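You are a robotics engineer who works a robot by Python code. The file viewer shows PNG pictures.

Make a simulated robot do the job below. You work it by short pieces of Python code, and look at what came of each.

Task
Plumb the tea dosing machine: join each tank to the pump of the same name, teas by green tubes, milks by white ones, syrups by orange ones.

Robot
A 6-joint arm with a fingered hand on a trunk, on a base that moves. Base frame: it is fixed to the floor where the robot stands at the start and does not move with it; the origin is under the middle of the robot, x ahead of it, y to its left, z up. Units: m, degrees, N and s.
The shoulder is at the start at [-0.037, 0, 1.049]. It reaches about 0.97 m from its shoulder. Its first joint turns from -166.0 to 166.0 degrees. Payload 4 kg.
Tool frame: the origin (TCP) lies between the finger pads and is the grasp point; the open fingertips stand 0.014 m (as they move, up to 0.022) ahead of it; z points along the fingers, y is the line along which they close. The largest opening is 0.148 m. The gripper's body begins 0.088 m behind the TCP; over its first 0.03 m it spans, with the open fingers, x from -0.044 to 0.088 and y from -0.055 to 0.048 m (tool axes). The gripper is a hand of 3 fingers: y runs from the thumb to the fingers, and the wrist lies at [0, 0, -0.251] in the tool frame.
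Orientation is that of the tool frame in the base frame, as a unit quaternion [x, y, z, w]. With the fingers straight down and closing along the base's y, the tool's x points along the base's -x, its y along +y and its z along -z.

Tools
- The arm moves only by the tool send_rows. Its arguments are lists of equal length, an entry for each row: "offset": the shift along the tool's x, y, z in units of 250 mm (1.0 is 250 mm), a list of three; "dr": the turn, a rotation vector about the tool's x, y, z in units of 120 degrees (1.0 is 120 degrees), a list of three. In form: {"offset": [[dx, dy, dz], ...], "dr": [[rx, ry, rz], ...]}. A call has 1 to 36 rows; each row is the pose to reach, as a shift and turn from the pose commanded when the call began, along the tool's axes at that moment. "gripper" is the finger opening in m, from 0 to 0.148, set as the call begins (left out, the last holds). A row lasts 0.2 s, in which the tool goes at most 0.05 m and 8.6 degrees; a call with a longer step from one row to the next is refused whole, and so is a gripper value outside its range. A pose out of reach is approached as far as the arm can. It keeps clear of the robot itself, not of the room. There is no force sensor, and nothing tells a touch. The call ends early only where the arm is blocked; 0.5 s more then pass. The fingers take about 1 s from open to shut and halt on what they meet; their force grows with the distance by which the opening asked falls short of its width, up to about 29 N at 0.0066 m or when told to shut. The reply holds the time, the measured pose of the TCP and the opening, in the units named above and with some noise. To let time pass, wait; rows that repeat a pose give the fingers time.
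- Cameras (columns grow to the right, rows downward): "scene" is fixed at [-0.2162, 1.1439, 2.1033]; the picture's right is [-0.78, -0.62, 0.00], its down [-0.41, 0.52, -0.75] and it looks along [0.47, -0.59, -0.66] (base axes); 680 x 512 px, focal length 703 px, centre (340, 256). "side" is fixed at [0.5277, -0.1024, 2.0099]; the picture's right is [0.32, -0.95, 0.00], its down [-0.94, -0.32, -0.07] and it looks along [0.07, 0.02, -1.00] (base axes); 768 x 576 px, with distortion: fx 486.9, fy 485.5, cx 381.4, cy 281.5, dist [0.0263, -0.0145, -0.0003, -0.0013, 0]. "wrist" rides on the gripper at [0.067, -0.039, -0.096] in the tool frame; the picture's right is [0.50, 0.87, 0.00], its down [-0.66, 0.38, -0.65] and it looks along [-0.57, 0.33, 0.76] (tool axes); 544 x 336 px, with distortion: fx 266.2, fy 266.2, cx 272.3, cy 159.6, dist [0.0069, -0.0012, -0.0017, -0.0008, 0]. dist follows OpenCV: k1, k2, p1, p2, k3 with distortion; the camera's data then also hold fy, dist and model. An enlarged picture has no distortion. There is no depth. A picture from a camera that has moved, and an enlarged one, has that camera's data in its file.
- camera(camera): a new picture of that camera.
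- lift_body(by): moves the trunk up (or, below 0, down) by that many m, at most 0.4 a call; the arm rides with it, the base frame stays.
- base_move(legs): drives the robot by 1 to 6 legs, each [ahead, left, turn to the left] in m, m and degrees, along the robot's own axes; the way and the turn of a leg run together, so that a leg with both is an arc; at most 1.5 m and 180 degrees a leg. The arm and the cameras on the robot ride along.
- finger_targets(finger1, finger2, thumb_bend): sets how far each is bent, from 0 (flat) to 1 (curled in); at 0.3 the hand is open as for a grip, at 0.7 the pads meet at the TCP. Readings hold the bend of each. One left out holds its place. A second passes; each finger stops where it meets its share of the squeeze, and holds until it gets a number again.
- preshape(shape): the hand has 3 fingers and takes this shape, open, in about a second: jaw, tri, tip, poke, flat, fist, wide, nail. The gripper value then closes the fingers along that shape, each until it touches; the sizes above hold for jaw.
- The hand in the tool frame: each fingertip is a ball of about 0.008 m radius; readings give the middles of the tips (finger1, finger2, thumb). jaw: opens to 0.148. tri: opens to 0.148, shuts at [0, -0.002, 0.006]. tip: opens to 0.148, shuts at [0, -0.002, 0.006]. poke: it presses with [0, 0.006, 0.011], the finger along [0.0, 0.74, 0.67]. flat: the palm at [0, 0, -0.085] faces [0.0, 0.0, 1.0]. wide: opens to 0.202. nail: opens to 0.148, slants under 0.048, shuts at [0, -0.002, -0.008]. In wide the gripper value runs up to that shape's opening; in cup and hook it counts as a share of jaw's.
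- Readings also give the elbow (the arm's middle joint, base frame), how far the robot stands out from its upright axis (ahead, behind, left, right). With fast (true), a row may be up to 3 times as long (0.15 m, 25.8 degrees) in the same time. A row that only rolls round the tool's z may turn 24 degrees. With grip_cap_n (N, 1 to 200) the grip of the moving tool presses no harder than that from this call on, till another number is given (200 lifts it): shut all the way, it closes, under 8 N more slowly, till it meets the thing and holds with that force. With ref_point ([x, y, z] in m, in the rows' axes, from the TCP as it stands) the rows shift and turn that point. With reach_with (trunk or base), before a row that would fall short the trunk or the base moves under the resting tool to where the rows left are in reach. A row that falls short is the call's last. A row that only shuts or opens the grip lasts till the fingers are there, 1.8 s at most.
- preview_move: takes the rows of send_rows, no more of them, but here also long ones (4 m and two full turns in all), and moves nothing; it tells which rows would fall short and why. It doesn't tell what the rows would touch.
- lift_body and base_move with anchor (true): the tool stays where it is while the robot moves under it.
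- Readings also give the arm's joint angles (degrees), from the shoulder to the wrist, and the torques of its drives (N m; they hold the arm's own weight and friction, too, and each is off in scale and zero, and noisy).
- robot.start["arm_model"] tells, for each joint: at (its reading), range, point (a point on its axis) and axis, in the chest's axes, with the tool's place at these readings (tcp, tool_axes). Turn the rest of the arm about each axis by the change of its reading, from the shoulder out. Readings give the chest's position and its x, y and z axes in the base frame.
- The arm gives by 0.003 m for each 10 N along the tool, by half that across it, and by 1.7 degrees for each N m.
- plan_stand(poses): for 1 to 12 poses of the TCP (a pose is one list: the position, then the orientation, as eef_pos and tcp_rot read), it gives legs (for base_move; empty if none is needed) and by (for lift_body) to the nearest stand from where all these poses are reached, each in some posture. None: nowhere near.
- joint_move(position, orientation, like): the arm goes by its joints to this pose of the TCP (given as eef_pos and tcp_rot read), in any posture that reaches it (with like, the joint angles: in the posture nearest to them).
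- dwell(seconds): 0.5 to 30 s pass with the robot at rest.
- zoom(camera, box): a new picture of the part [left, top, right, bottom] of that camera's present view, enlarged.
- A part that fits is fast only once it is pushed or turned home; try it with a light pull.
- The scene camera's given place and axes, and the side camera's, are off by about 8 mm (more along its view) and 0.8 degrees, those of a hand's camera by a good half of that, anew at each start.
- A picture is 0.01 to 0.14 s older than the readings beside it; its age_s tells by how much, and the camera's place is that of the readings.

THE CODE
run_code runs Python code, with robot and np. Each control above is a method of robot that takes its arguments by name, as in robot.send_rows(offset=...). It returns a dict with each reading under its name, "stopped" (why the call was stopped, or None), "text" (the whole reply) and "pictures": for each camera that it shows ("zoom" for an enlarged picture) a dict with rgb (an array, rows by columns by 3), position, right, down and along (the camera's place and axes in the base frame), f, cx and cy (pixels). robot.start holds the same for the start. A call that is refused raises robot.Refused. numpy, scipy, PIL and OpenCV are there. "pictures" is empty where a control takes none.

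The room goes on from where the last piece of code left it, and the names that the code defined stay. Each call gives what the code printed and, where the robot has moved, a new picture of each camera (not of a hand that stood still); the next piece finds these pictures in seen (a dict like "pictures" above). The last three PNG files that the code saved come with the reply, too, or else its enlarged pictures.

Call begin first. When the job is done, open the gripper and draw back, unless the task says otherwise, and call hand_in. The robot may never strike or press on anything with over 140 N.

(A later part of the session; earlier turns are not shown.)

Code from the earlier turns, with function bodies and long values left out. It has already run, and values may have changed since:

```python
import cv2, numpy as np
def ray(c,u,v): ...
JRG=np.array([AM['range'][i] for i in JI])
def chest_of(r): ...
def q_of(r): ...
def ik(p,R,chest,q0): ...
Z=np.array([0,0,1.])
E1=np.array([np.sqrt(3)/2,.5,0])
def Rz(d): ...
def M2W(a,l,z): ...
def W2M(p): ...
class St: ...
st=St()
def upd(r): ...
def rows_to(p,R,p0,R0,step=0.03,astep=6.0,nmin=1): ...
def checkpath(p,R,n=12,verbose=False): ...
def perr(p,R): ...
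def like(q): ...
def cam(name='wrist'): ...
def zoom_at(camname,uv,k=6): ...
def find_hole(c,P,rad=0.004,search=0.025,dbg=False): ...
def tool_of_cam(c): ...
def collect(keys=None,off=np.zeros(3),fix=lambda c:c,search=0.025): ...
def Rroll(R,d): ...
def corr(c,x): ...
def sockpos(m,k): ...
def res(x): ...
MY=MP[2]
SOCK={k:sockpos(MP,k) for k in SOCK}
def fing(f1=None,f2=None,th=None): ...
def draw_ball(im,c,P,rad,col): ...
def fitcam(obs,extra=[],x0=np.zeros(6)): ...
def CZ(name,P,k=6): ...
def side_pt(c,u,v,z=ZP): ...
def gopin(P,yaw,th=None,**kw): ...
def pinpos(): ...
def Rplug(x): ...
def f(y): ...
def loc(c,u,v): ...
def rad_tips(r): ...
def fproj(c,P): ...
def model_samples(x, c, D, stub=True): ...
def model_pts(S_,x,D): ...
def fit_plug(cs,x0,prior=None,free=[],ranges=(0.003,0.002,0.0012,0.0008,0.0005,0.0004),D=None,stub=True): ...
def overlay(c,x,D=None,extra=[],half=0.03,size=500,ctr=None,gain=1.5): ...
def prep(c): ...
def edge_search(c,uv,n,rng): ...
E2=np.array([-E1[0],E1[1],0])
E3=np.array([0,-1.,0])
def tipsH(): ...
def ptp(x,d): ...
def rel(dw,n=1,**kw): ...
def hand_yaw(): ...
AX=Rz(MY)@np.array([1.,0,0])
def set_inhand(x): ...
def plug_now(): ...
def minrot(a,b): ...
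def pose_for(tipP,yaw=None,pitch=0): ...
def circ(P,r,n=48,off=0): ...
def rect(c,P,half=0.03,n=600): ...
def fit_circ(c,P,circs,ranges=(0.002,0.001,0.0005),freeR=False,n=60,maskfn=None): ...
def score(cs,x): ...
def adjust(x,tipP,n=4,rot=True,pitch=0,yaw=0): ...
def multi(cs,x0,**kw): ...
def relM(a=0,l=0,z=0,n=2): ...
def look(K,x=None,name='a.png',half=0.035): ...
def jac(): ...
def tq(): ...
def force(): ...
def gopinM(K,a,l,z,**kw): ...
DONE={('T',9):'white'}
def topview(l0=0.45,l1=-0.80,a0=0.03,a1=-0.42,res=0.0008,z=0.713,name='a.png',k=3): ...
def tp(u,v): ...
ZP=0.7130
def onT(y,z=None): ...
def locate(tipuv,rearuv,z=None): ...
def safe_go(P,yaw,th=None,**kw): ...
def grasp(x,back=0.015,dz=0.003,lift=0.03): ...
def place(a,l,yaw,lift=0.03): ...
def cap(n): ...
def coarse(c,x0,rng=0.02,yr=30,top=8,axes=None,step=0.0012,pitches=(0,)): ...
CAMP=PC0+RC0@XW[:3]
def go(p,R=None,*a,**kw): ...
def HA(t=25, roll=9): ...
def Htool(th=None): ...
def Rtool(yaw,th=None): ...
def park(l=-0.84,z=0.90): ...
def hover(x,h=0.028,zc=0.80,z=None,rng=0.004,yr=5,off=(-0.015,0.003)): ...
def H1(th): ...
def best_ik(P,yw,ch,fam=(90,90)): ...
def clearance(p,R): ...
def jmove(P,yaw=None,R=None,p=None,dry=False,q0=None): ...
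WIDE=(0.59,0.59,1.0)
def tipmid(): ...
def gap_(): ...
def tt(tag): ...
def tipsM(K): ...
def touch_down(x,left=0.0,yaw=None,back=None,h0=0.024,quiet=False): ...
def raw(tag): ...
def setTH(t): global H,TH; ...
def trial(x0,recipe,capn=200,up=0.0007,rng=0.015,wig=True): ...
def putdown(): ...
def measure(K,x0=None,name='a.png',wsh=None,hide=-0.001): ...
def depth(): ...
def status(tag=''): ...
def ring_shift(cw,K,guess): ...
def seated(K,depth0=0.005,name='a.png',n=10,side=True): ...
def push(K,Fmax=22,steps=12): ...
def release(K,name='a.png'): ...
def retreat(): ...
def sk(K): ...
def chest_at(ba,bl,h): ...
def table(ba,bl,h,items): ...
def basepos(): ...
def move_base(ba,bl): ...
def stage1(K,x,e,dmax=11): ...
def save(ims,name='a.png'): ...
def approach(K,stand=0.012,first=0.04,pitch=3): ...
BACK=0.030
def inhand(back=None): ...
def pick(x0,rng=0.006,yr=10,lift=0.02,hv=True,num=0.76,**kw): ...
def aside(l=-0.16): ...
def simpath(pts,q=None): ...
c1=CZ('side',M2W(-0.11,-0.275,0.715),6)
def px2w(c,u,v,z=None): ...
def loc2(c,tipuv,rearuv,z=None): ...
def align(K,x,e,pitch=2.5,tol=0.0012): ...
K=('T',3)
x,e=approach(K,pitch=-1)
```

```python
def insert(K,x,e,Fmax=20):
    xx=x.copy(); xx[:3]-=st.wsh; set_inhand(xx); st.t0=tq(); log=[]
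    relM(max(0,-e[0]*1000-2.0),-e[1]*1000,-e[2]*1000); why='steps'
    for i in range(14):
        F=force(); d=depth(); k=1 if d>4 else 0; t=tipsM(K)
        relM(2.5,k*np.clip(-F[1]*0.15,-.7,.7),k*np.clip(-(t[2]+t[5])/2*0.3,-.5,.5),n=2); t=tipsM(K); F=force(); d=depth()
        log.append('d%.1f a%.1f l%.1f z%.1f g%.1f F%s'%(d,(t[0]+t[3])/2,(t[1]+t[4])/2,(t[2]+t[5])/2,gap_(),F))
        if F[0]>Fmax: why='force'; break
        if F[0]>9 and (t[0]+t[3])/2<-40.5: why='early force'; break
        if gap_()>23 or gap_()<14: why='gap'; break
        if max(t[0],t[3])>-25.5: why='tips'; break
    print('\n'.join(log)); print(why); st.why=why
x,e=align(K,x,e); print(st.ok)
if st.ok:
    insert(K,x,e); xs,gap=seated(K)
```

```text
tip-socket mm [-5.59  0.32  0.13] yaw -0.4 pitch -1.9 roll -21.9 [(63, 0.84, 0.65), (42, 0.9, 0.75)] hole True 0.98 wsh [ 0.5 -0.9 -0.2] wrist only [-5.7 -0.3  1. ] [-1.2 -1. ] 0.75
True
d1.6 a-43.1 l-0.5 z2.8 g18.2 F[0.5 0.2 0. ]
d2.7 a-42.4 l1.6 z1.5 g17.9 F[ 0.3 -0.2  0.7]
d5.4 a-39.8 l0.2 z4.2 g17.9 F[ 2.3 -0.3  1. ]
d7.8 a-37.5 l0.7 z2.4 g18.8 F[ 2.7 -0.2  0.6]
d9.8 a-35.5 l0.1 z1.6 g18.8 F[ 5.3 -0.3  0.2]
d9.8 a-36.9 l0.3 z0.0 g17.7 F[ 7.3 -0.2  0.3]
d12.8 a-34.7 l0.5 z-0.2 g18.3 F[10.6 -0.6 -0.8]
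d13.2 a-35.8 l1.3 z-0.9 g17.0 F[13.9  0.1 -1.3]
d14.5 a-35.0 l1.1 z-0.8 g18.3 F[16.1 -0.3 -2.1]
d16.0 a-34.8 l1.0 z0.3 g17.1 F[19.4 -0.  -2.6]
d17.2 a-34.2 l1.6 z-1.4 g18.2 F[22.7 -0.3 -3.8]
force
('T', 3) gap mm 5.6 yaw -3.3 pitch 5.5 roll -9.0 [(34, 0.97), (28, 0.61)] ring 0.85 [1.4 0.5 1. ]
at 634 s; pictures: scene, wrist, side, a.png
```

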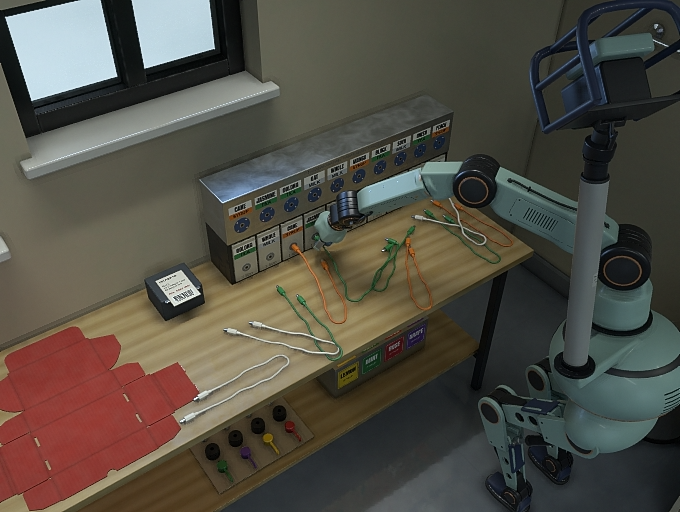

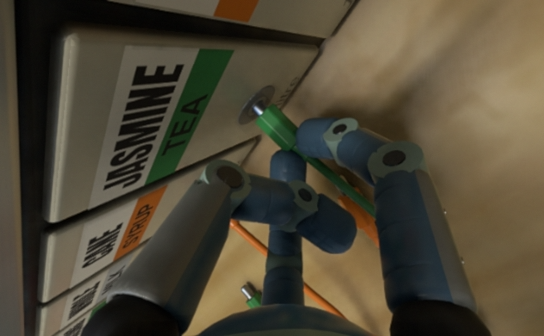

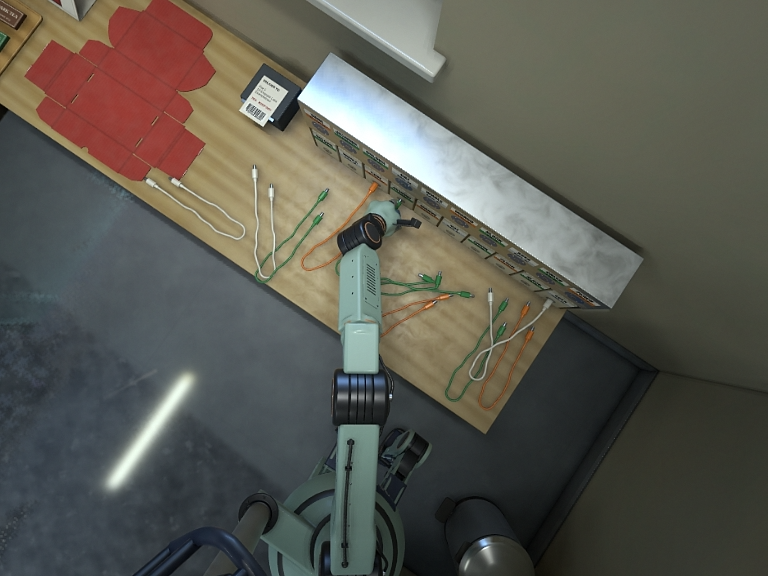

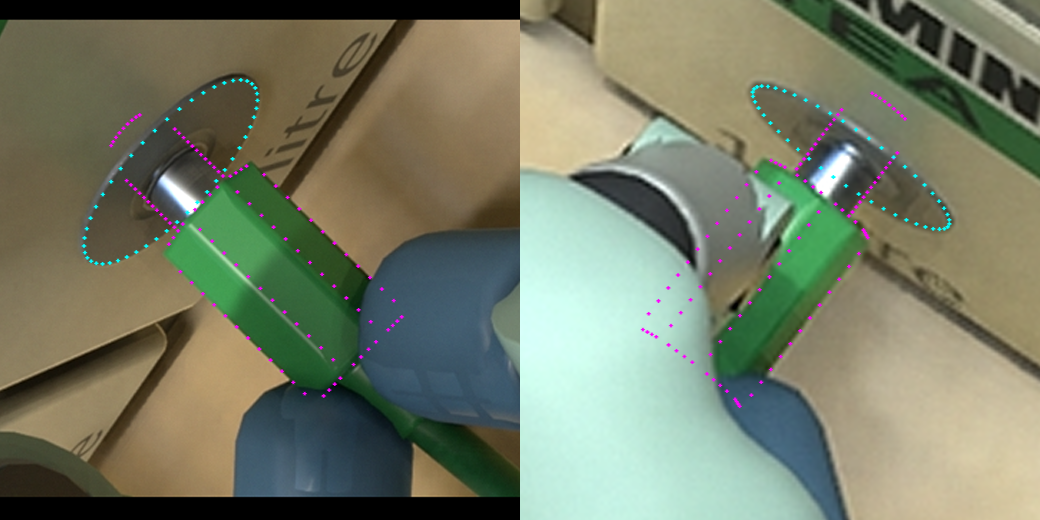

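```python
for i in range(2):
    relM(0,-0.5,1.2,n=2); status()
relM(1.5,0,0,n=2); status()
upd(robot.dwell(seconds=0.5)); status(); xs,gap=seated(K)
```

```text
tips [-33.3  -5.5  -1.8 -34.1  11.3   0.8] gap 17.0 F [21.1 -1.5 -1.8]
 tips [-32.4  -5.5  -0.1 -33.2  11.3   2.5] gap 17.0 F [21.3 -0.7 -0.6]
 tips [-33.6  -6.2  -0.2 -32.3  11.2   1.9] gap 17.5 F [23.3 -0.9 -1.6]
 tips [-33.6  -6.2  -0.2 -32.3  11.2   1.9] gap 17.5 F [23.6 -1.  -1.6]
('T', 3) gap mm 5.5 yaw -1.9 pitch 3.2 roll 22.3 [(34, 0.94), (31, 0.68)] ring 0.7 [ 1.6 -1.4  0. ]
at 636 s; pictures: scene, wrist, side, a.png
```

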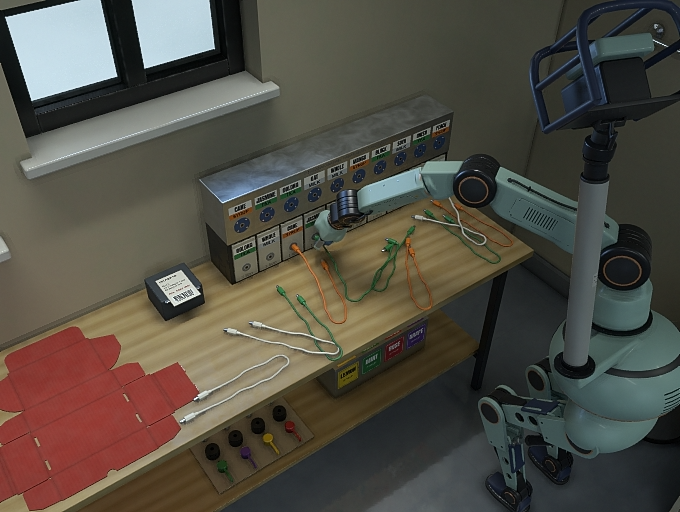

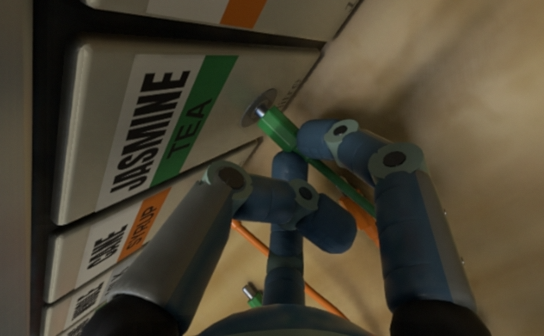

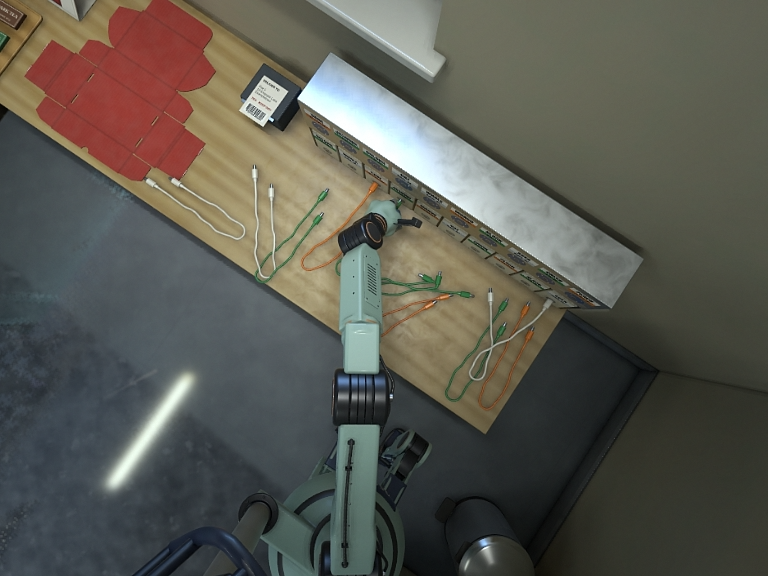

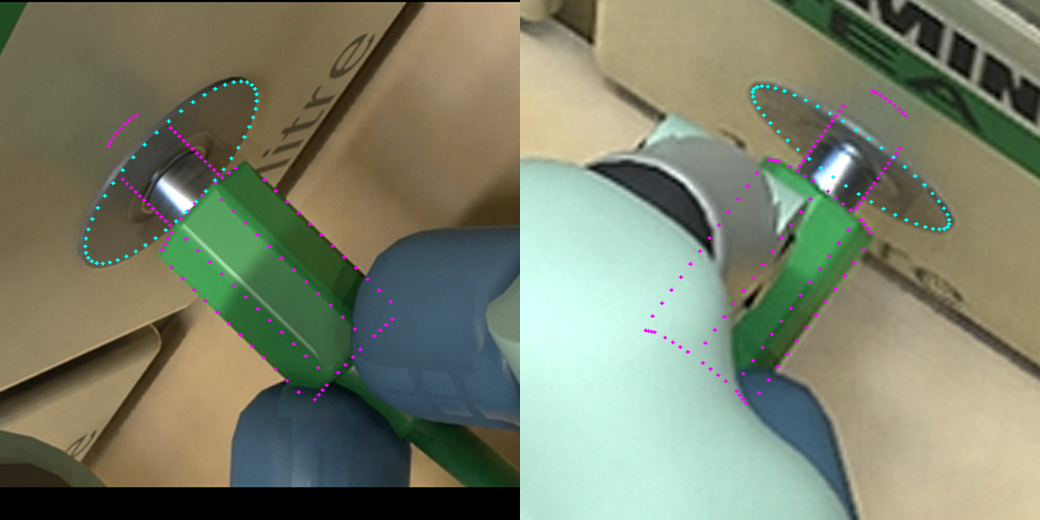

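```python
def clr(p=None,R=None):
    p=st.p if p is None else p; R=st.R if R is None else R
    pts=[(CAMP,0.021),(np.array([0,0,-0.105]),0.052),(0.019*E3-0.04*Z,0.013),(0.036*E3-0.085*Z,0.014),(0.048*E1-0.039*Z,0.012),(0.048*E2-0.039*Z,0.012)]
    return np.round([(-W2M(p+R@q)[0]-r)*1000 for q,r in pts],1)
def theta(): return round(float(np.degrees(np.arcsin(-st.R[2,2]))),1)
print(clr(),theta(),hand_yaw()-MY, st.r['fingertips'], st.r['bend'])
c1=CZ('scene',SOCK[K]-0.02*AX+0.03*Z,6); c2=CZ('side',SOCK[K]-0.02*AX,6)
save([c1['rgb'],c2['rgb']])
```

```text
[28.3 34.3 20.4 31.4 55.1 56.9] 54.9 1.2374084334202156 [[0.0104, 0.0154, 0.0057], [-0.0069, 0.0128, 0.0049], [-0.0003, 0.0282, -0.0402]] [0.66, 0.68, 1.0]
at 636 s; pictures: a.png
```

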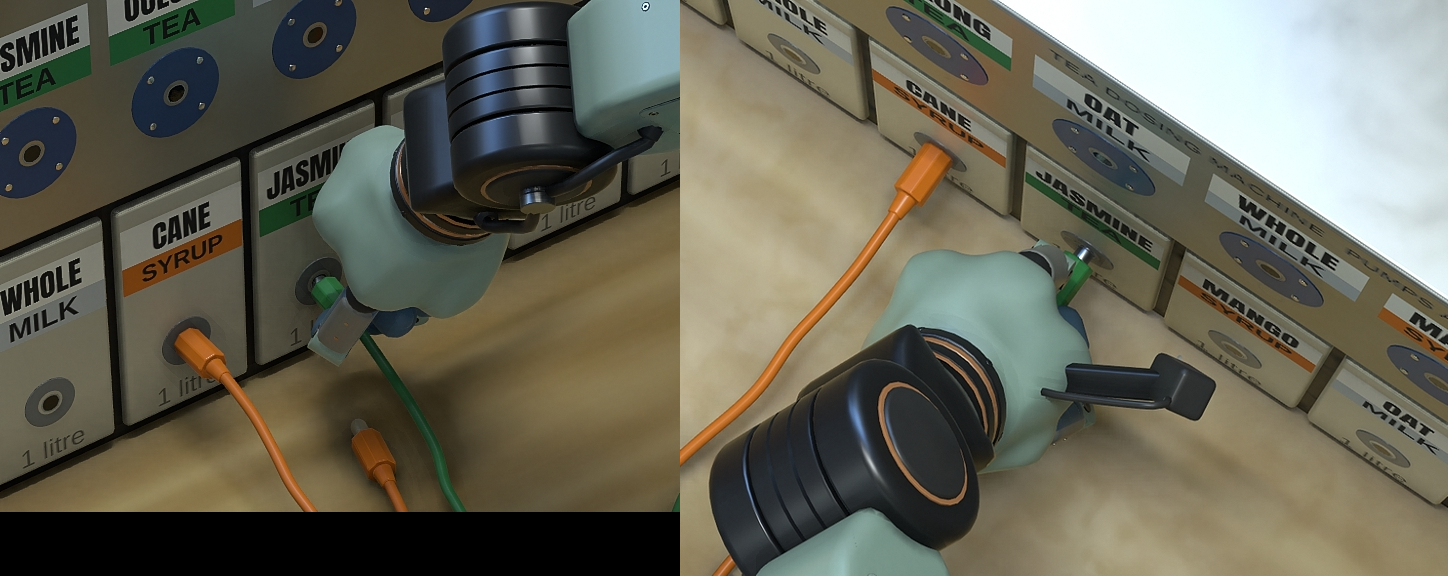

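```python
for i in range(6):
    F=force(); relM(1.5,-0.4,0.2,n=2); status(str(st.r['bend']))
    t=tipsM(K)
    if force()[0]>30 or gap_()>22.5 or max(t[0],t[3])>-29: break
upd(robot.dwell(seconds=0.5)); status(); xs,gap=seated(K)
```

```text
[0.66, 0.68, 1.0] tips [-34.2  -9.4  -1.3 -33.    8.    0.8] gap 17.5 F [24.1 -1.  -1.7]
[0.65, 0.68, 1.0] tips [-31.2  -8.3  -1.8 -31.4   9.4   1.3] gap 18.0 F [25.6 -0.7 -2.2]
[0.65, 0.67, 1.0] tips [-32.4  -9.8  -1.3 -32.6   7.9   1.8] gap 18.0 F [26.2 -0.5 -2.1]
[0.66, 0.68, 1.0] tips [-28.8  -9.3   1.1 -27.3   7.3   2.7] gap 16.8 F [23.1 -0.3 -3.2]
 tips [-28.8  -9.3   1.  -27.2   7.3   2.5] gap 16.8 F [23.1  0.2 -3.4]
('T', 3) gap mm -0.1 yaw -0.6 pitch 2.3 roll 21.6 [(35, 0.97), (21, 0.52)] ring 0.75 [ 0.1 -0.1  0.2]
at 639 s; pictures: scene, wrist, side, a.png
```

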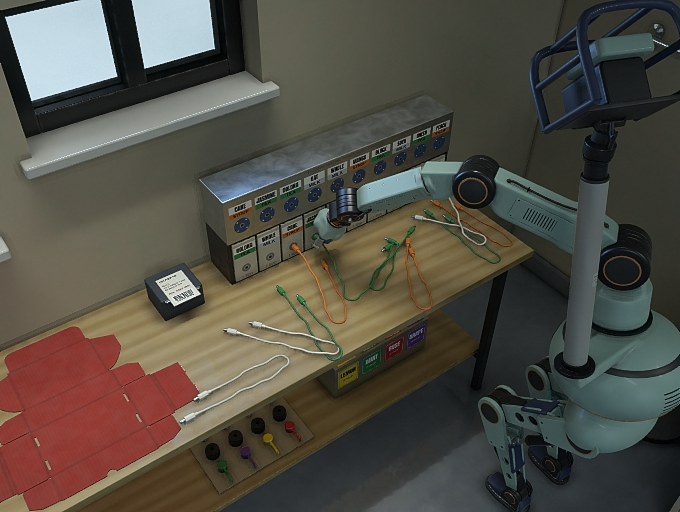

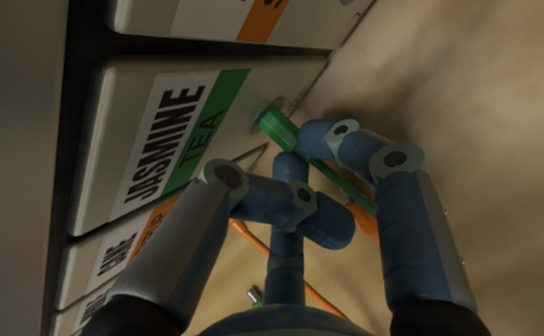

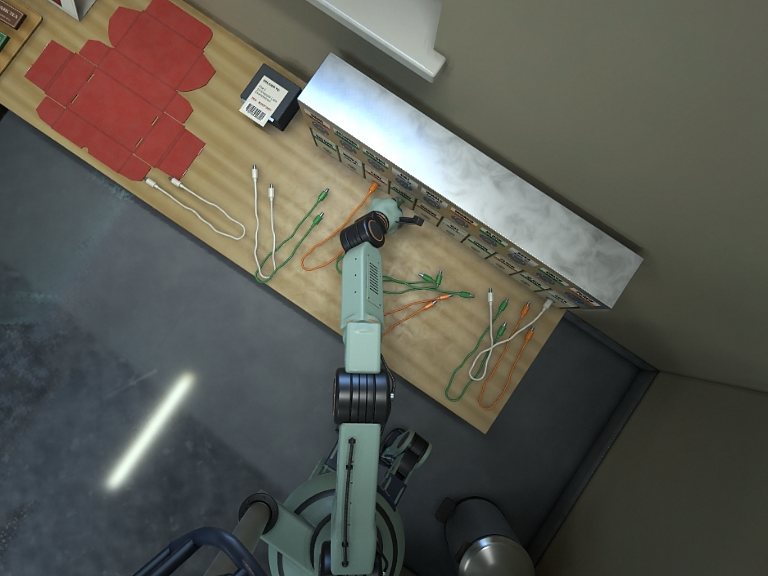

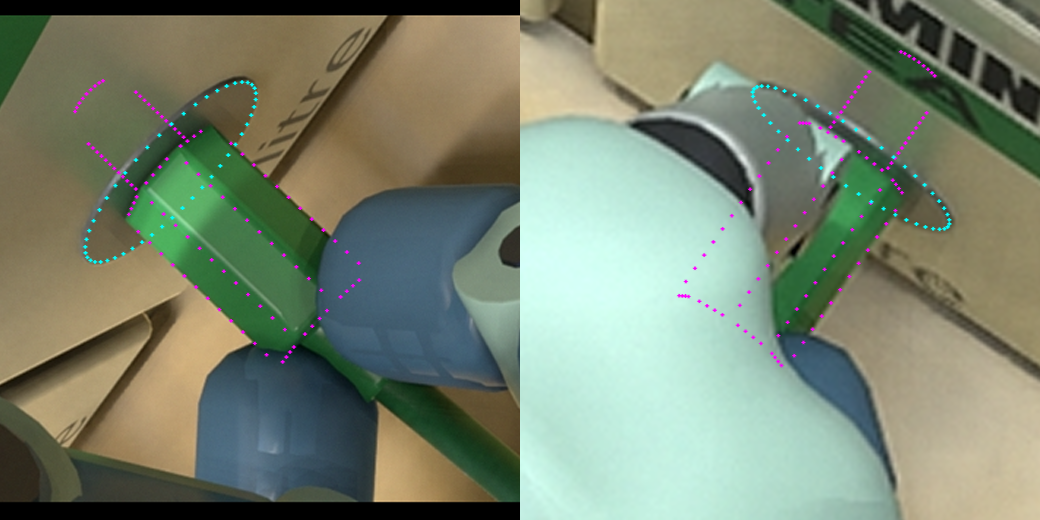

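```python
def release(K,name='a.png'):
    for i in range(14):
        F=force(); relM(-3 if F[0]>2 else -2,0,0,n=1); F=force()
        if F[0]<-2.5 or tipsM(K)[0]<-36: break
    status('pull'); fing(*WIDE)
    gopinM(K,-50,0,3,step=0.006); upd(robot.dwell(seconds=0.5))
    return seated(K,name=name)
xs,gap=release(K); DONE[K]=gap; retreat(); im=st.ims
aside(-0.16); topview(-0.1,-0.8,0.03,-0.42,res=0.0006,name='b.png');
```

```text
pull tips [-32.5  -8.1   4.7 -32.    9.9   5.8] gap 18.0 F [-3.2 -0.9  1.8]
('T', 3) gap mm 0.5 yaw 1.0 pitch -2.8 roll 22.6 [(36, 0.86), (40, 0.78)] ring 0.55 [ 0.3 -0.5  0.1]
at 650 s; pictures: scene, wrist, side, a.png, b.png
```

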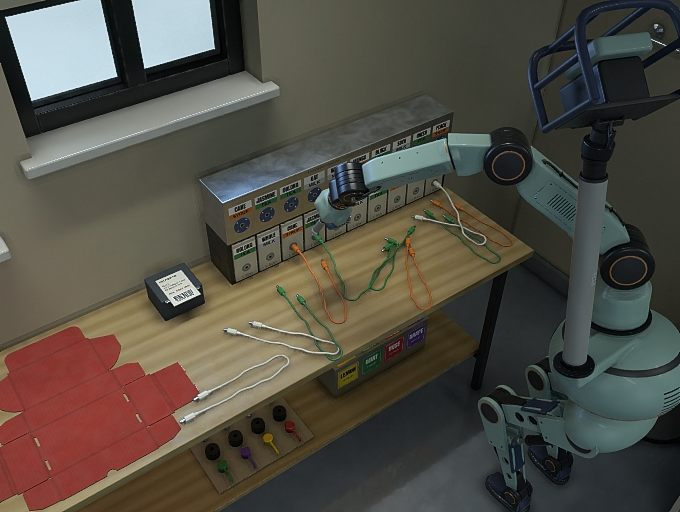

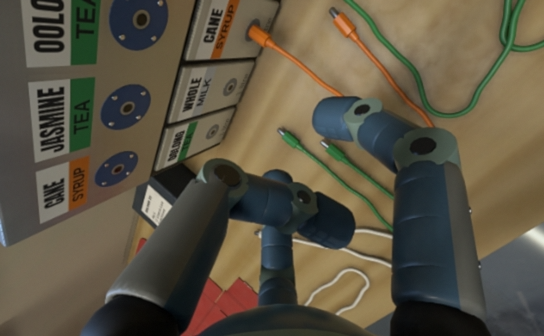

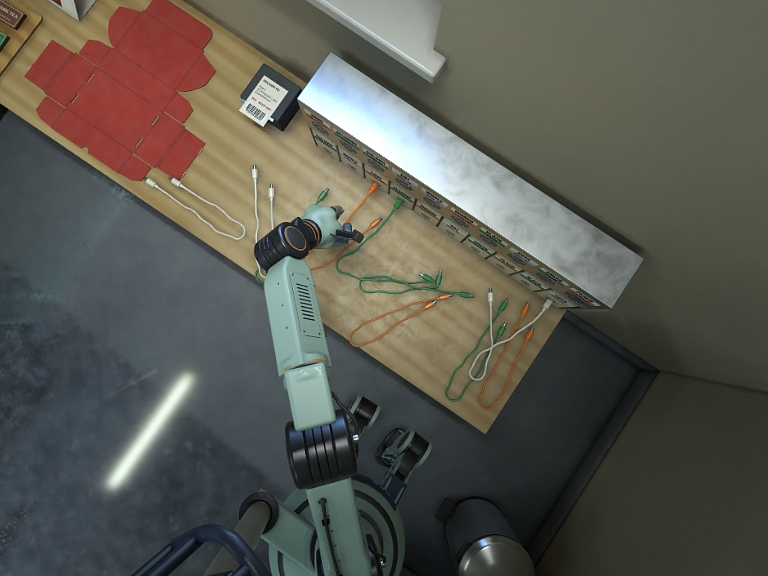

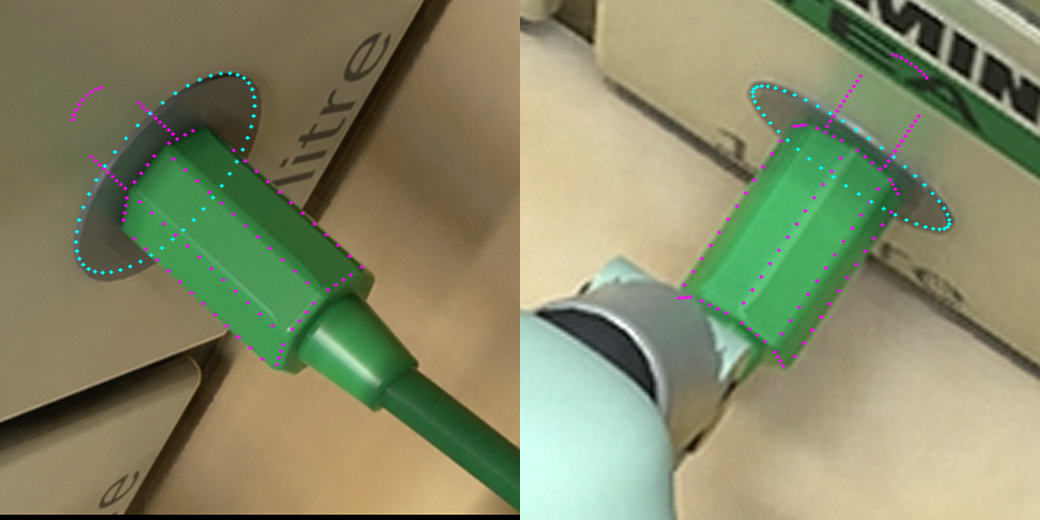

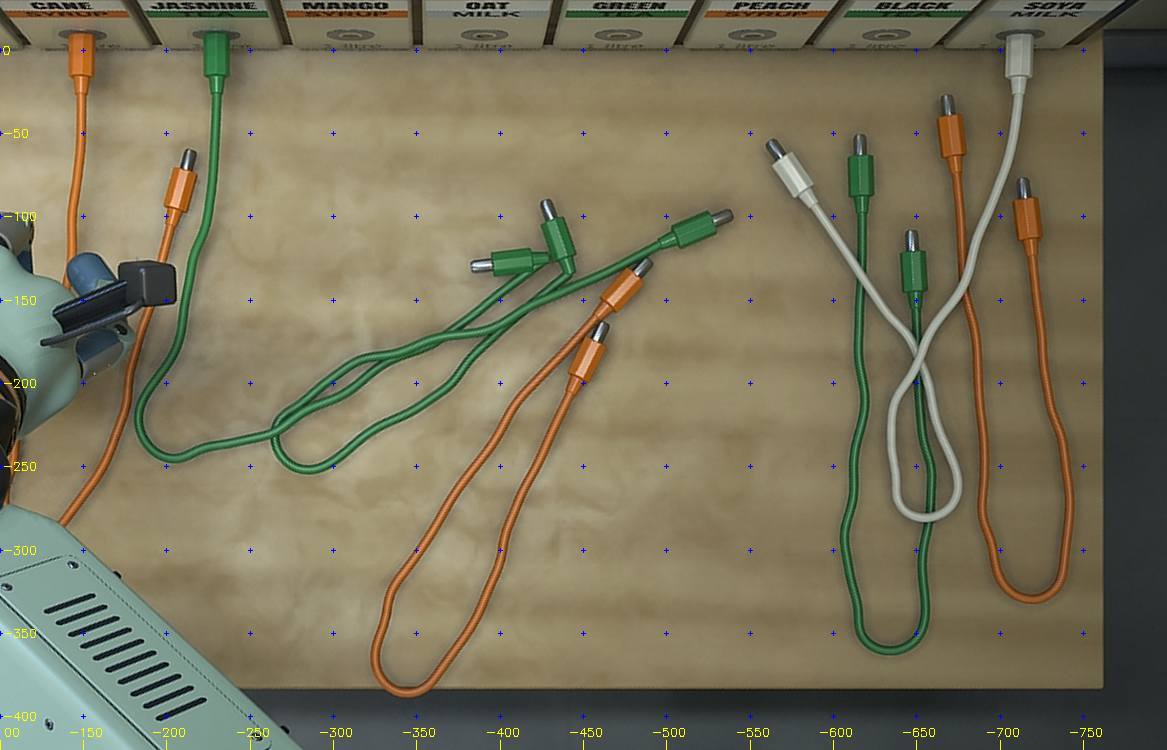

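```python
x=locate((733,215),(660,243)); save(st.ims)
G=W2M(ptp(x,[-0.03,0,0])); print(G)
simpath([(-0.15,-0.42,0.86,-40),(G[0],G[1],0.80,x[3]-MY),(G[0],G[1],0.715,x[3]-MY),(-0.11,-0.48,0.79,-35),(-0.10,-0.468,0.77,0),(-0.03,-0.468,0.7535,0)])
print(JRG)
```

```text
side [-0.103  -0.5268  0.7131] [-67.1  -0.6  30.5] [(73, 0.82, 0.64)]
[-0.1147 -0.4992  0.7134]
(-0.15, -0.42, 0.86, -40) [-30.  30.  93. 128. -48. 106.] 0.0 min|J6| 48 clear 0.139
(np.float64(-0.1147106992219912), np.float64(-0.49921297551605986), 0.8, np.float64(-67.07089725181613)) [-22.  42.  79. 135. -58. 117.] 0.0 min|J6| 49 clear 0.079
(np.float64(-0.1147106992219912), np.float64(-0.49921297551605986), 0.715, np.float64(-67.07089725181613)) [-21.  51.  77. 131. -53. 123.] 0.0 min|J6| 53 clear 0.079
(-0.11, -0.48, 0.79, -35) [-21.  36.  94. 119. -35. 105.] 0.0 min|J6| 35 clear 0.099
(-0.1, -0.468, 0.77, 0) [-15.  34. 101.  97. -10.  94.] 0.0 min|J6| 10 clear 0.089
(-0.03, -0.468, 0.7535, 0) [-13.  43.  85. 134. -13.  55.] 0.0 min|J6| 10 clear 0.019
[[-164.  164.]
 [ -84.  118.]
 [   2.  147.]
 [-164.  164.]
 [-115.  115.]
 [-172.  172.]]
at 650 s; pictures: a.png
```

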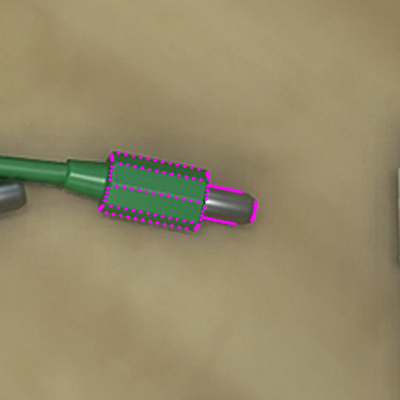

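```python
gopin(M2W(-0.15,-0.42,0.86),MY-40)
x=pick(x,lift=0.03)
```

```text
wrist [-0.102  -0.5264  0.7134] [-66.7  -0.2  35. ] [(67, 1.0, 0.78)] d [ 0.   1.1 -0.3] q [-22.5  48.3  77.6 132.3 -54.7 121.6]
  down 4 [ 1.3 -1.1  2. ] [ -1.4 -18.2  -0.8  -1.2  17.4  -0.4] [-0.4  0.4 -4.8]
shut [ 2.7 -9.2  4.7  1.4  9.4  5.3] gap 18.7 [0.7, 0.7, 1.0]
lifted [ 2.7 -9.2  4.7  1.4  9.4  5.3] gap 18.7 [0.7, 0.7, 1.0]
in hand: yaw -0.6 pitch 0.1 roll -24.8 tips in plug [-30.    0.2   4.1] gap 18.7 [(65, 1.0, 0.79)]
at 666 s; pictures: scene, wrist, side, a.png
```

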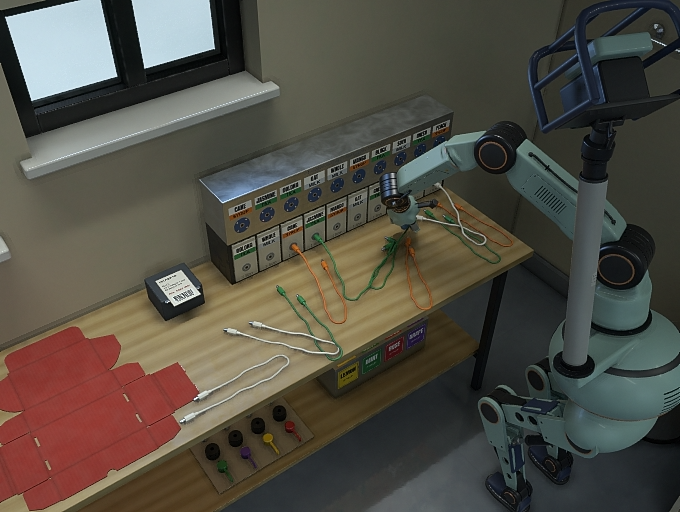

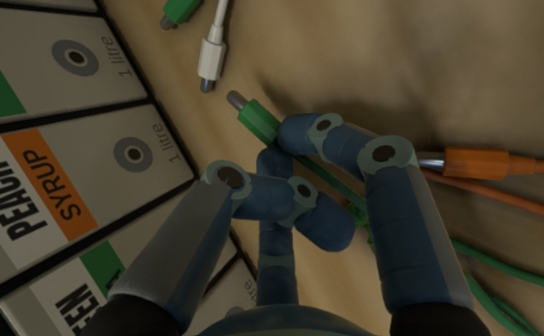

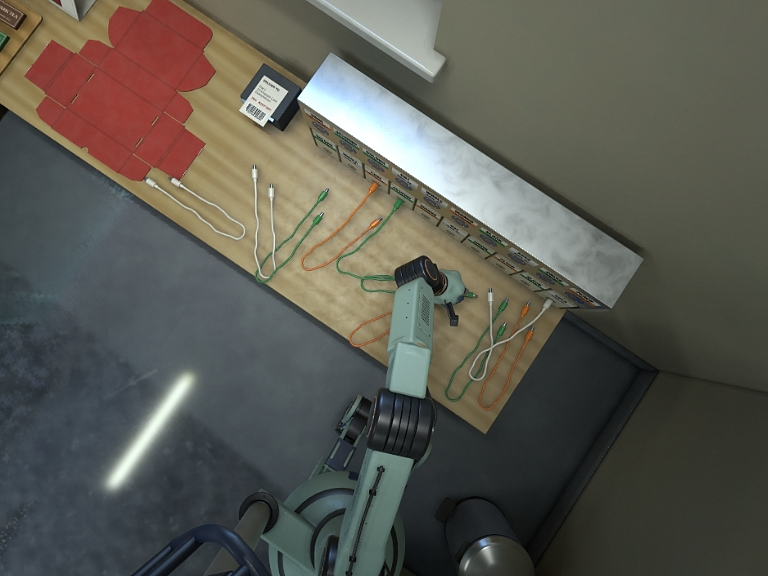

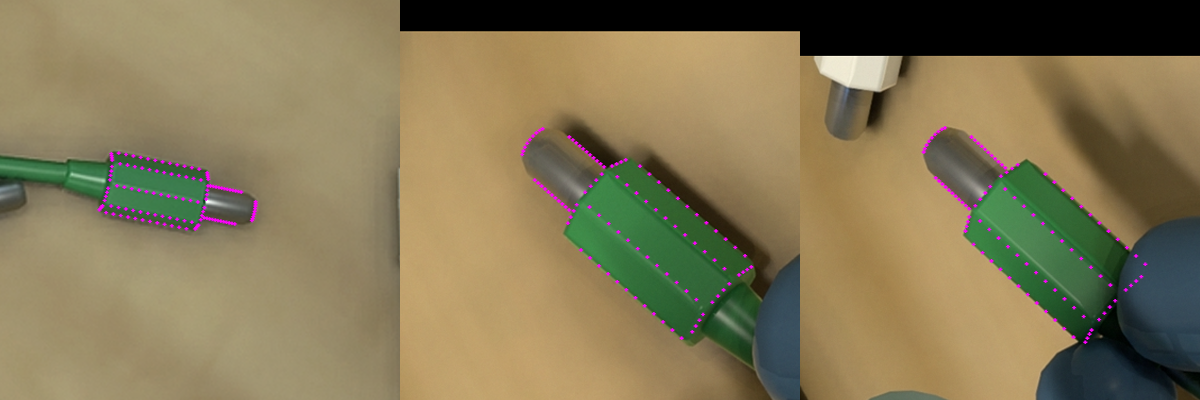

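```python
def drive(K,Fmax=33,n=22,quiet=False):
    log=[]; why='steps'; Fp=0
    for i in range(n):
        F=force(); d=depth(); k=1 if d>4 else 0; t=tipsM(K)
        relM(2.5 if F[0]<20 else 2.0,k*np.clip(-(t[1]+t[4])/2*0.25,-.5,.5),k*np.clip((0.8-(t[2]+t[5])/2)*0.3,-.5,.5),n=2); t=tipsM(K); F=force(); d=depth(); a=(t[0]+t[3])/2
        log.append('d%.1f a%.1f l%.1f z%.1f g%.1f F%s'%(d,a,(t[1]+t[4])/2,(t[2]+t[5])/2,gap_(),F))
        if F[0]>Fmax: why='force'; break
        if F[0]>9 and a<-40.0: why='early force'; break
        if gap_()>23 or gap_()<14: why='gap'; break
        if a>-29.6 and F[0]>12: why='home?'; break
        if a>-26.5 or clr().min()<5: why='tips'; break
        Fp=F[0]
    print('\n'.join(log[-5:] if quiet and why=='home?' else log)); print(why); st.why=why
def insert(K,x,e,**kw):
    xx=x.copy(); xx[:3]-=st.wsh; set_inhand(xx); st.t0=tq()
    relM(max(0,-e[0]*1000-2.0),-e[1]*1000,-e[2]*1000); drive(K,**kw)
K=('T',6)
gopin(M2W(-0.11,-0.49,0.80),MY-55,step=0.015)
gopin(M2W(-0.09,-0.465,0.79),MY-25,step=0.015)
gopin(M2W(-0.085,-0.468,0.765),MY-3,step=0.015); tt('turned')
x=inhand()
if st.ok:
    x,e=approach(K,pitch=0); x,e=align(K,x,e); print(st.ok)
```

```text
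turned [ 2.7 -9.2  4.7  1.4  9.4  5.3] gap 18.7 [0.7, 0.7, 1.0]
in hand: yaw -5.8 pitch 4.4 roll -23.1 tips in plug [-32.1   0.2   5.1] gap 18.7 [(74, 0.96, 0.79)]
at socket [ 2.7 -9.2  4.7  1.4  9.4  5.3] gap 18.7 [0.7, 0.7, 1.0]
[-12.2  40.5  88.7 159.5 -12.8  24.5]
tip-socket mm [-15.2   -0.61   1.61] yaw 0.3 pitch -2.1 roll -14.2 [(73, 0.82, 0.65), (38, 0.82, 0.7)] hole True 0.99 wsh [ 0.4 -0.6 -0.2] wrist only [-14.6  -0.5   1.5] [-1.4  1.3] 0.76
tip-socket mm [-5.36 -1.26 -0.25] yaw -1.3 pitch 1.0 roll -22.4 [(74, 0.96, 0.73), (44, 0.55, 0.65)] hole True 0.96 wsh [-0.5 -0.4 -0.4] wrist only [-5.3 -1.4 -0.1] [-1.5  1.1] 0.75
tip-socket mm [-4.96  1.22  0.39] yaw -0.9 pitch 1.0 roll -23.3 [(74, 0.96, 0.71), (44, 0.73, 0.71)] hole True 0.96 wsh [-1.1  0.3 -0.3] wrist only [-5.1  0.8  1.1] [-1.1  1.2] 0.75
tip-socket mm [-5.92 -0.58  0.44] yaw -1.0 pitch 0.8 roll -22.0 [(74, 0.96, 0.76), (41, 0.49, 0.6)] hole True 0.97 wsh [-0.9 -0.4 -0.6] wrist only [-5.9 -0.7  0.6] [-1.3  1.3] 0.78
True
at 678 s; pictures: scene, wrist, side, a.png
```

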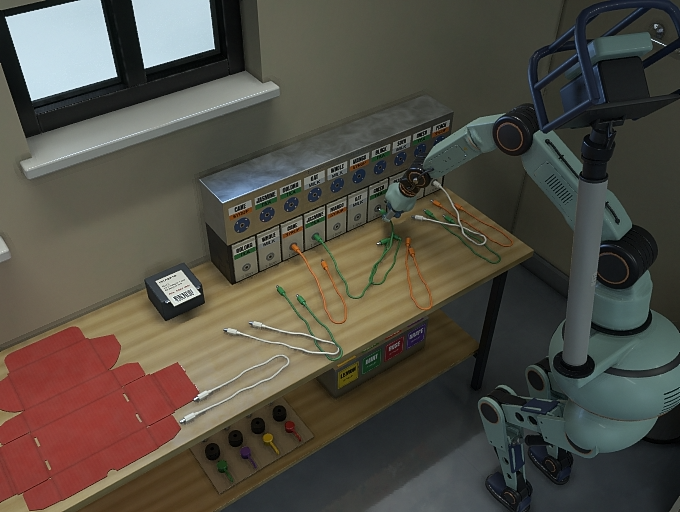

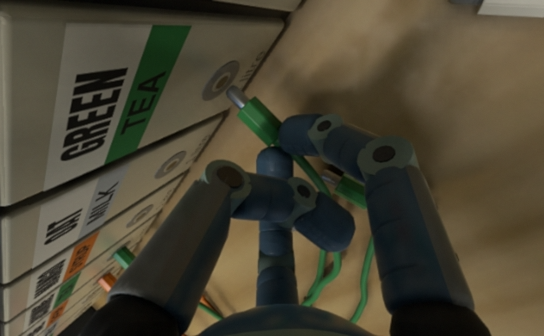

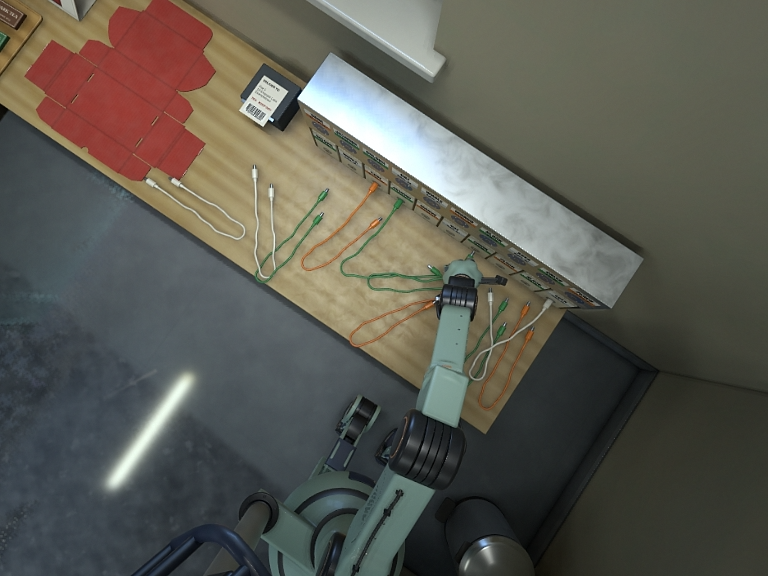

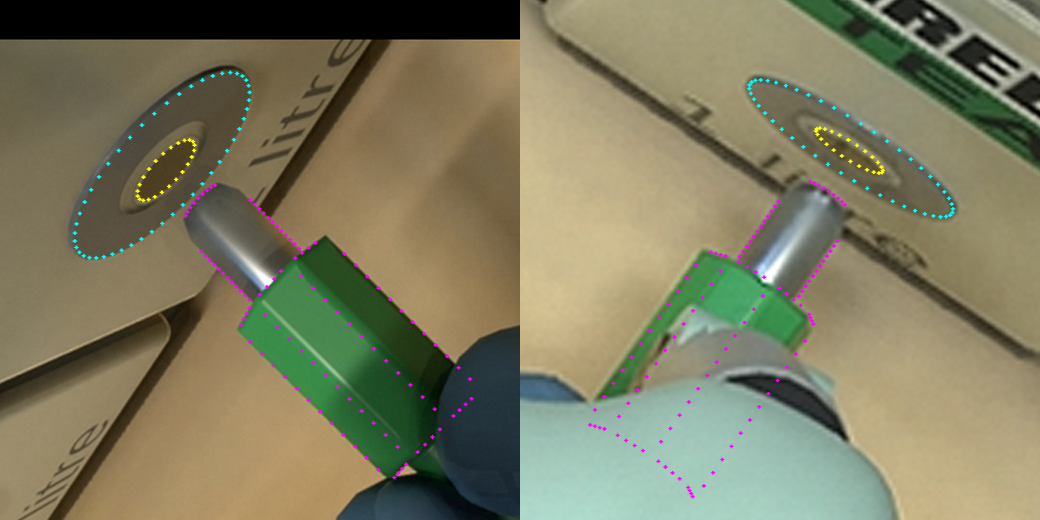

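```python
print(st.q, st.ch[0] if isinstance(st.ch,tuple) else st.ch)
print(checkpath(st.p+0.035*AX,st.R,n=4).round(1))
```

```text
[-12.   41.7  86.4 161.6 -13.8  22.3] [-0.0015 -0.2054  1.0242]
[[-11.9  42.7  84.  163.1 -15.   20.6   0. ]
 [-11.8  43.8  81.6 164.8 -16.3  18.7   0. ]
 [-11.6  44.8  79.2 166.2 -17.5  17.1   0. ]
 [-11.4  46.   76.7 167.5 -18.8  15.7   0. ]]
at 678 s; pictures: none, as the robot has not moved
```

```python
(ba,bl),hd=basepos(); print(ba,bl,hd,hand_yaw()-MY,theta())
for bl_ in (bl,-0.62):
  for h in (1.025,1.05,1.08,1.11,1.14):
    ch=chest_at(ba,bl_,h); q=st.q.copy(); q[3]=130; q[5]=55
    print(bl_,h,[ik(st.p+d*AX,st.R,ch,q)[0].round(0) for d in (-0.03,0,0.03)])
```

```text
-0.6903284693342885 -0.5980835543519396 -0.2639732630235496 5.794837897998727 61.8
-0.5980835543519396 1.025 [array([-13.,  38.,  94., 151., -10.,  34.]), array([-12.,  41.,  87., 161., -13.,  23.]), array([-11.,  45.,  79., 167., -18.,  17.])]
-0.5980835543519396 1.05 [array([-12.,  42.,  94., 144.,  -8.,  41.]), array([-12.,  45.,  86., 158., -11.,  26.]), array([-11.,  48.,  78., 165., -16.,  18.])]
-0.5980835543519396 1.08 [array([-12.,  46.,  94., 124.,  -5.,  61.]), array([-12.,  49.,  87., 151.,  -8.,  33.]), array([-11.,  52.,  79., 163., -12.,  21.])]
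-0.5980835543519396 1.11 [array([-12.,  51.,  94.,  86.,  -4., 100.]), array([-12.,  53.,  87., 137.,  -6.,  48.]), array([-11.,  56.,  79., 158., -10.,  26.])]
-0.5980835543519396 1.14 [array([-13.,  55.,  94., 230.,   5., -45.]), array([-12.,  58.,  86., 108.,  -4.,  77.]), array([-11.,  61.,  79., 151.,  -7.,  33.])]
-0.62 1.025 [array([-15.,  39.,  93., 146., -11.,  40.]), array([-14.,  42.,  86., 157., -15.,  29.]), array([-13.,  46.,  78., 163., -19.,  21.])]
-0.62 1.05 [array([-15.,  42.,  92., 140.,  -9.,  47.]), array([-14.,  45.,  85., 154., -13.,  32.]), array([-13.,  49.,  77., 162., -17.,  23.])]
-0.62 1.08 [array([-15.,  47.,  93., 123.,  -7.,  63.]), array([-14.,  50.,  85., 147., -10.,  39.]), array([-13.,  53.,  77., 159., -14.,  26.])]
-0.62 1.11 [array([-15.,  51.,  93.,  96.,  -6.,  91.]), array([-14.,  54.,  85., 134.,  -7.,  52.]), array([-13.,  57.,  78., 154., -11.,  31.])]
-0.62 1.14 [array([-15.,  56.,  92.,  65.,  -6., 122.]), array([-14.,  58.,  85., 113.,  -5.,  73.]), array([-13.,  61.,  77., 147.,  -8.,  39.])]
at 678 s; pictures: none, as the robot has not moved
```

```python
adjust(x,SOCK[K]-0.0055*AX,pitch=3.5,yaw=-3.3); x,e=measure(K); print(st.q,theta(),hand_yaw()-MY)
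print(checkpath(st.p+0.035*AX,st.R,n=4).round(1))
```

```text
tip-socket mm [-5.73  1.38 -0.82] yaw -2.0 pitch 2.8 roll -22.2 [(74, 1.0, 0.75), (45, 0.62, 0.64)] hole True 0.97 wsh [-0.7  0.3 -0.2] wrist only [-5.8  1.2 -0.6] [-2.1  2.8] 0.76
[-12.9  41.6  88.4 144.7 -10.9  41.2] 59.4 3.8127327142930465
[[-12.7  42.6  85.9 149.2 -12.1  36.5   0. ]
 [-12.5  43.6  83.6 152.4 -13.1  33.    0. ]
 [-12.3  44.6  81.3 155.2 -14.2  30.1   0. ]
 [-12.2  45.7  78.9 157.6 -15.4  27.5   0. ]]
at 680 s; pictures: scene, wrist, side, a.png
```

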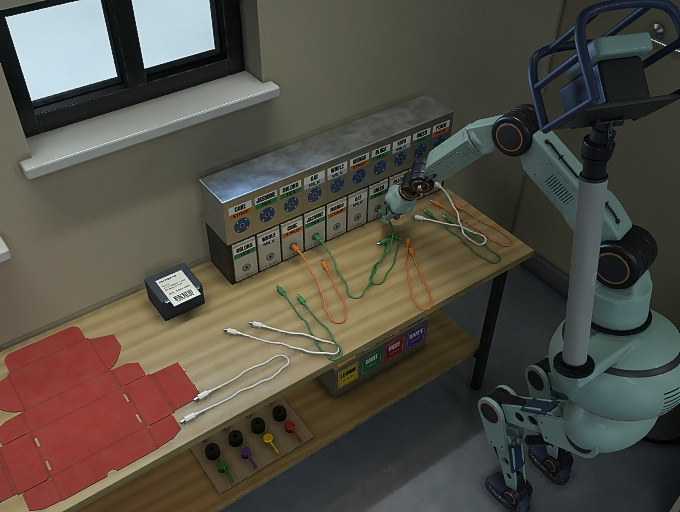

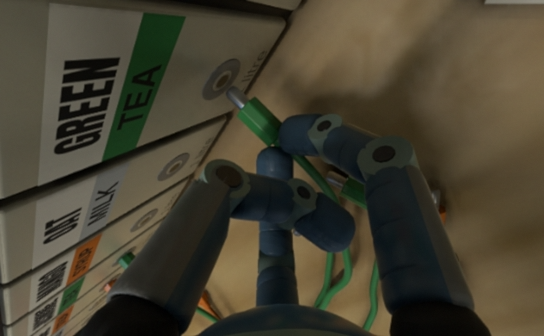

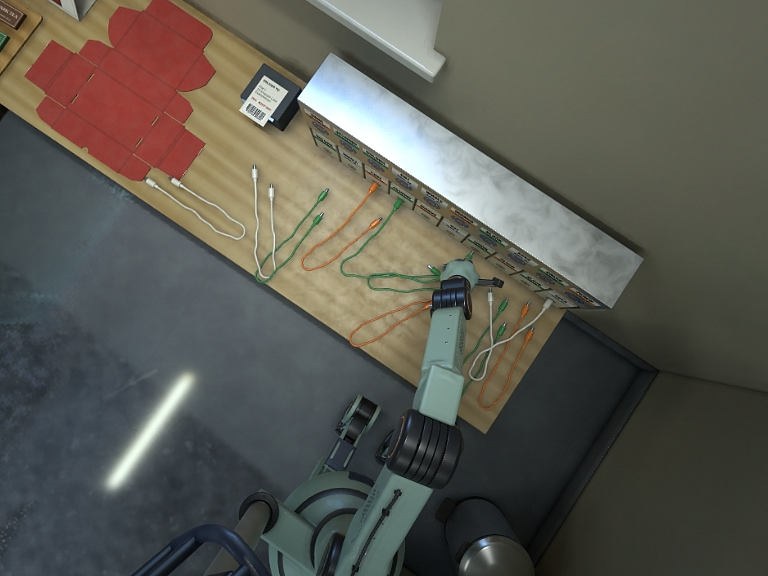

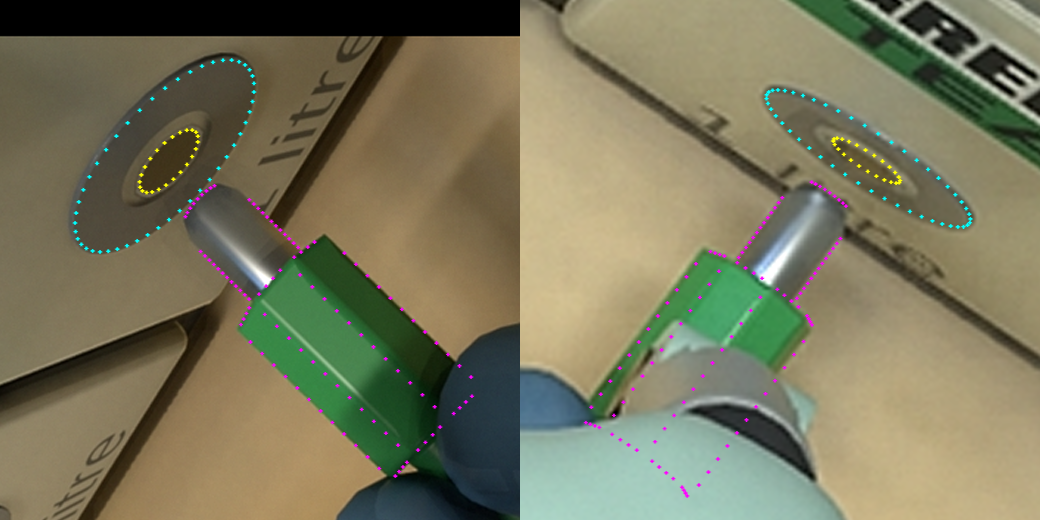

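```python
def drive(K,Fmax=33,n=22,quiet=False):
    log=[]; why='steps'; zt=st.zt
    for i in range(n):
        F=force(); d=depth(); k=1 if d>4 else 0; t=tipsM(K)
        relM(2.5 if F[0]<20 else 2.0,k*np.clip(-(t[1]+t[4])/2*0.25,-.5,.5),k*np.clip((zt-(t[2]+t[5])/2)*0.3,-.5,.5),n=2); t=tipsM(K); F=force(); d=depth(); a=(t[0]+t[3])/2
        log.append('d%.1f a%.1f l%.1f z%.1f g%.1f F%s'%(d,a,(t[1]+t[4])/2,(t[2]+t[5])/2,gap_(),F))
        if st.r.get('stopped'): why='stopped'; break
        if F[0]>Fmax: why='force'; break
        if F[0]>9 and a<-40.0: why='early force'; break
        if gap_()>23 or gap_()<14: why='gap'; break
        if a>-29.6 and F[0]>12: why='home?'; break
        if a>-26.5 or clr().min()<5: why='tips'; break
    print('\n'.join(log[-5:] if quiet and why=='home?' else log)); print(why); st.why=why
def insert(K,x,e,**kw):
    xx=x.copy(); xx[:3]-=st.wsh; set_inhand(xx); st.t0=tq()
    o=Rplug([0,0,0,x[3],x[4],0]).T@(tipmid()-xx[:3])*1000; st.zt=float(np.clip(0.7*o[2],0,3)); print('tips in plug',o.round(1))
    relM(max(0,-e[0]*1000-2.0),-e[1]*800,-e[2]*800); drive(K,**kw)
def fine(K,x,e,tol=0.0009,stand=0.0045):
    for i in range(4):
        if np.hypot(e[1],e[2])<tol: st.ok=st.qm[0][2]>0.42; return x,e
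        xx=x.copy(); xx[:3]-=st.wsh; set_inhand(xx)
        relM((-stand-e[0])*1000,-e[1]*750,-e[2]*750); upd(robot.dwell(seconds=0.5)); x,e=measure(K)
    st.ok=np.hypot(e[1],e[2])<0.0012 and st.qm[0][2]>0.42; return x,e
x,e=fine(K,x,e)
if st.ok:
    insert(K,x,e); xs,gap=seated(K)
```

```text
tip-socket mm [-4.12 -0.13 -1.21] yaw -2.9 pitch 3.7 roll -21.6 [(74, 0.96, 0.75), (47, 0.68, 0.68)] hole False 0.49 wsh [ 0.1 -1.2 -0.7] wrist only [-4.   0.  -1.4] [-2.9  3.8] 0.76
tip-socket mm [-4.39 -0.12  0.36] yaw -1.2 pitch 0.3 roll -10.4 [(73, 0.77, 0.63), (43, 0.6, 0.6)] hole True 0.93 wsh [ 0.5 -0.6 -0.1] wrist only [-4.7 -1.5  2.6] [-2.2  2.7] 0.77
tips in plug [-30.8   0.3   2.6]
d-0.1 a-43.9 l0.7 z1.2 g18.4 F[-1.  -0.3  1.5]
d0.8 a-42.2 l0.4 z1.0 g16.9 F[ 1.9 -0.2  0.2]
d2.9 a-41.0 l-0.1 z0.9 g16.8 F[ 3.1 -0.2  0.7]
d5.5 a-39.1 l0.6 z-0.8 g16.1 F[ 5.6 -0.2  0. ]
d6.6 a-38.9 l1.0 z-0.4 g15.1 F[ 7.  -0.2  0.9]
d8.6 a-38.0 l1.5 z-2.0 g15.3 F[ 9.9 -0.9  1.2]
d9.4 a-37.7 l1.0 z-1.8 g16.5 F[11.4 -0.7  1.4]
d12.2 a-35.0 l-0.2 z-1.0 g19.5 F[11.2  0.3  0.2]
d15.1 a-32.9 l1.4 z-0.1 g20.1 F[10.9 -1.2  0.9]
d21.1 a-23.6 l-0.4 z5.5 g21.1 F[ 1.4  0.4 -0.3]
tips
('T', 6) gap mm -0.7 yaw 0.8 pitch 9.9 roll -18.6 [(30, 0.67), (11, 0.45)] ring 0.88 [-0.7  0.  -0. ]
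at 691 s; pictures: scene, wrist, side, a.png
```

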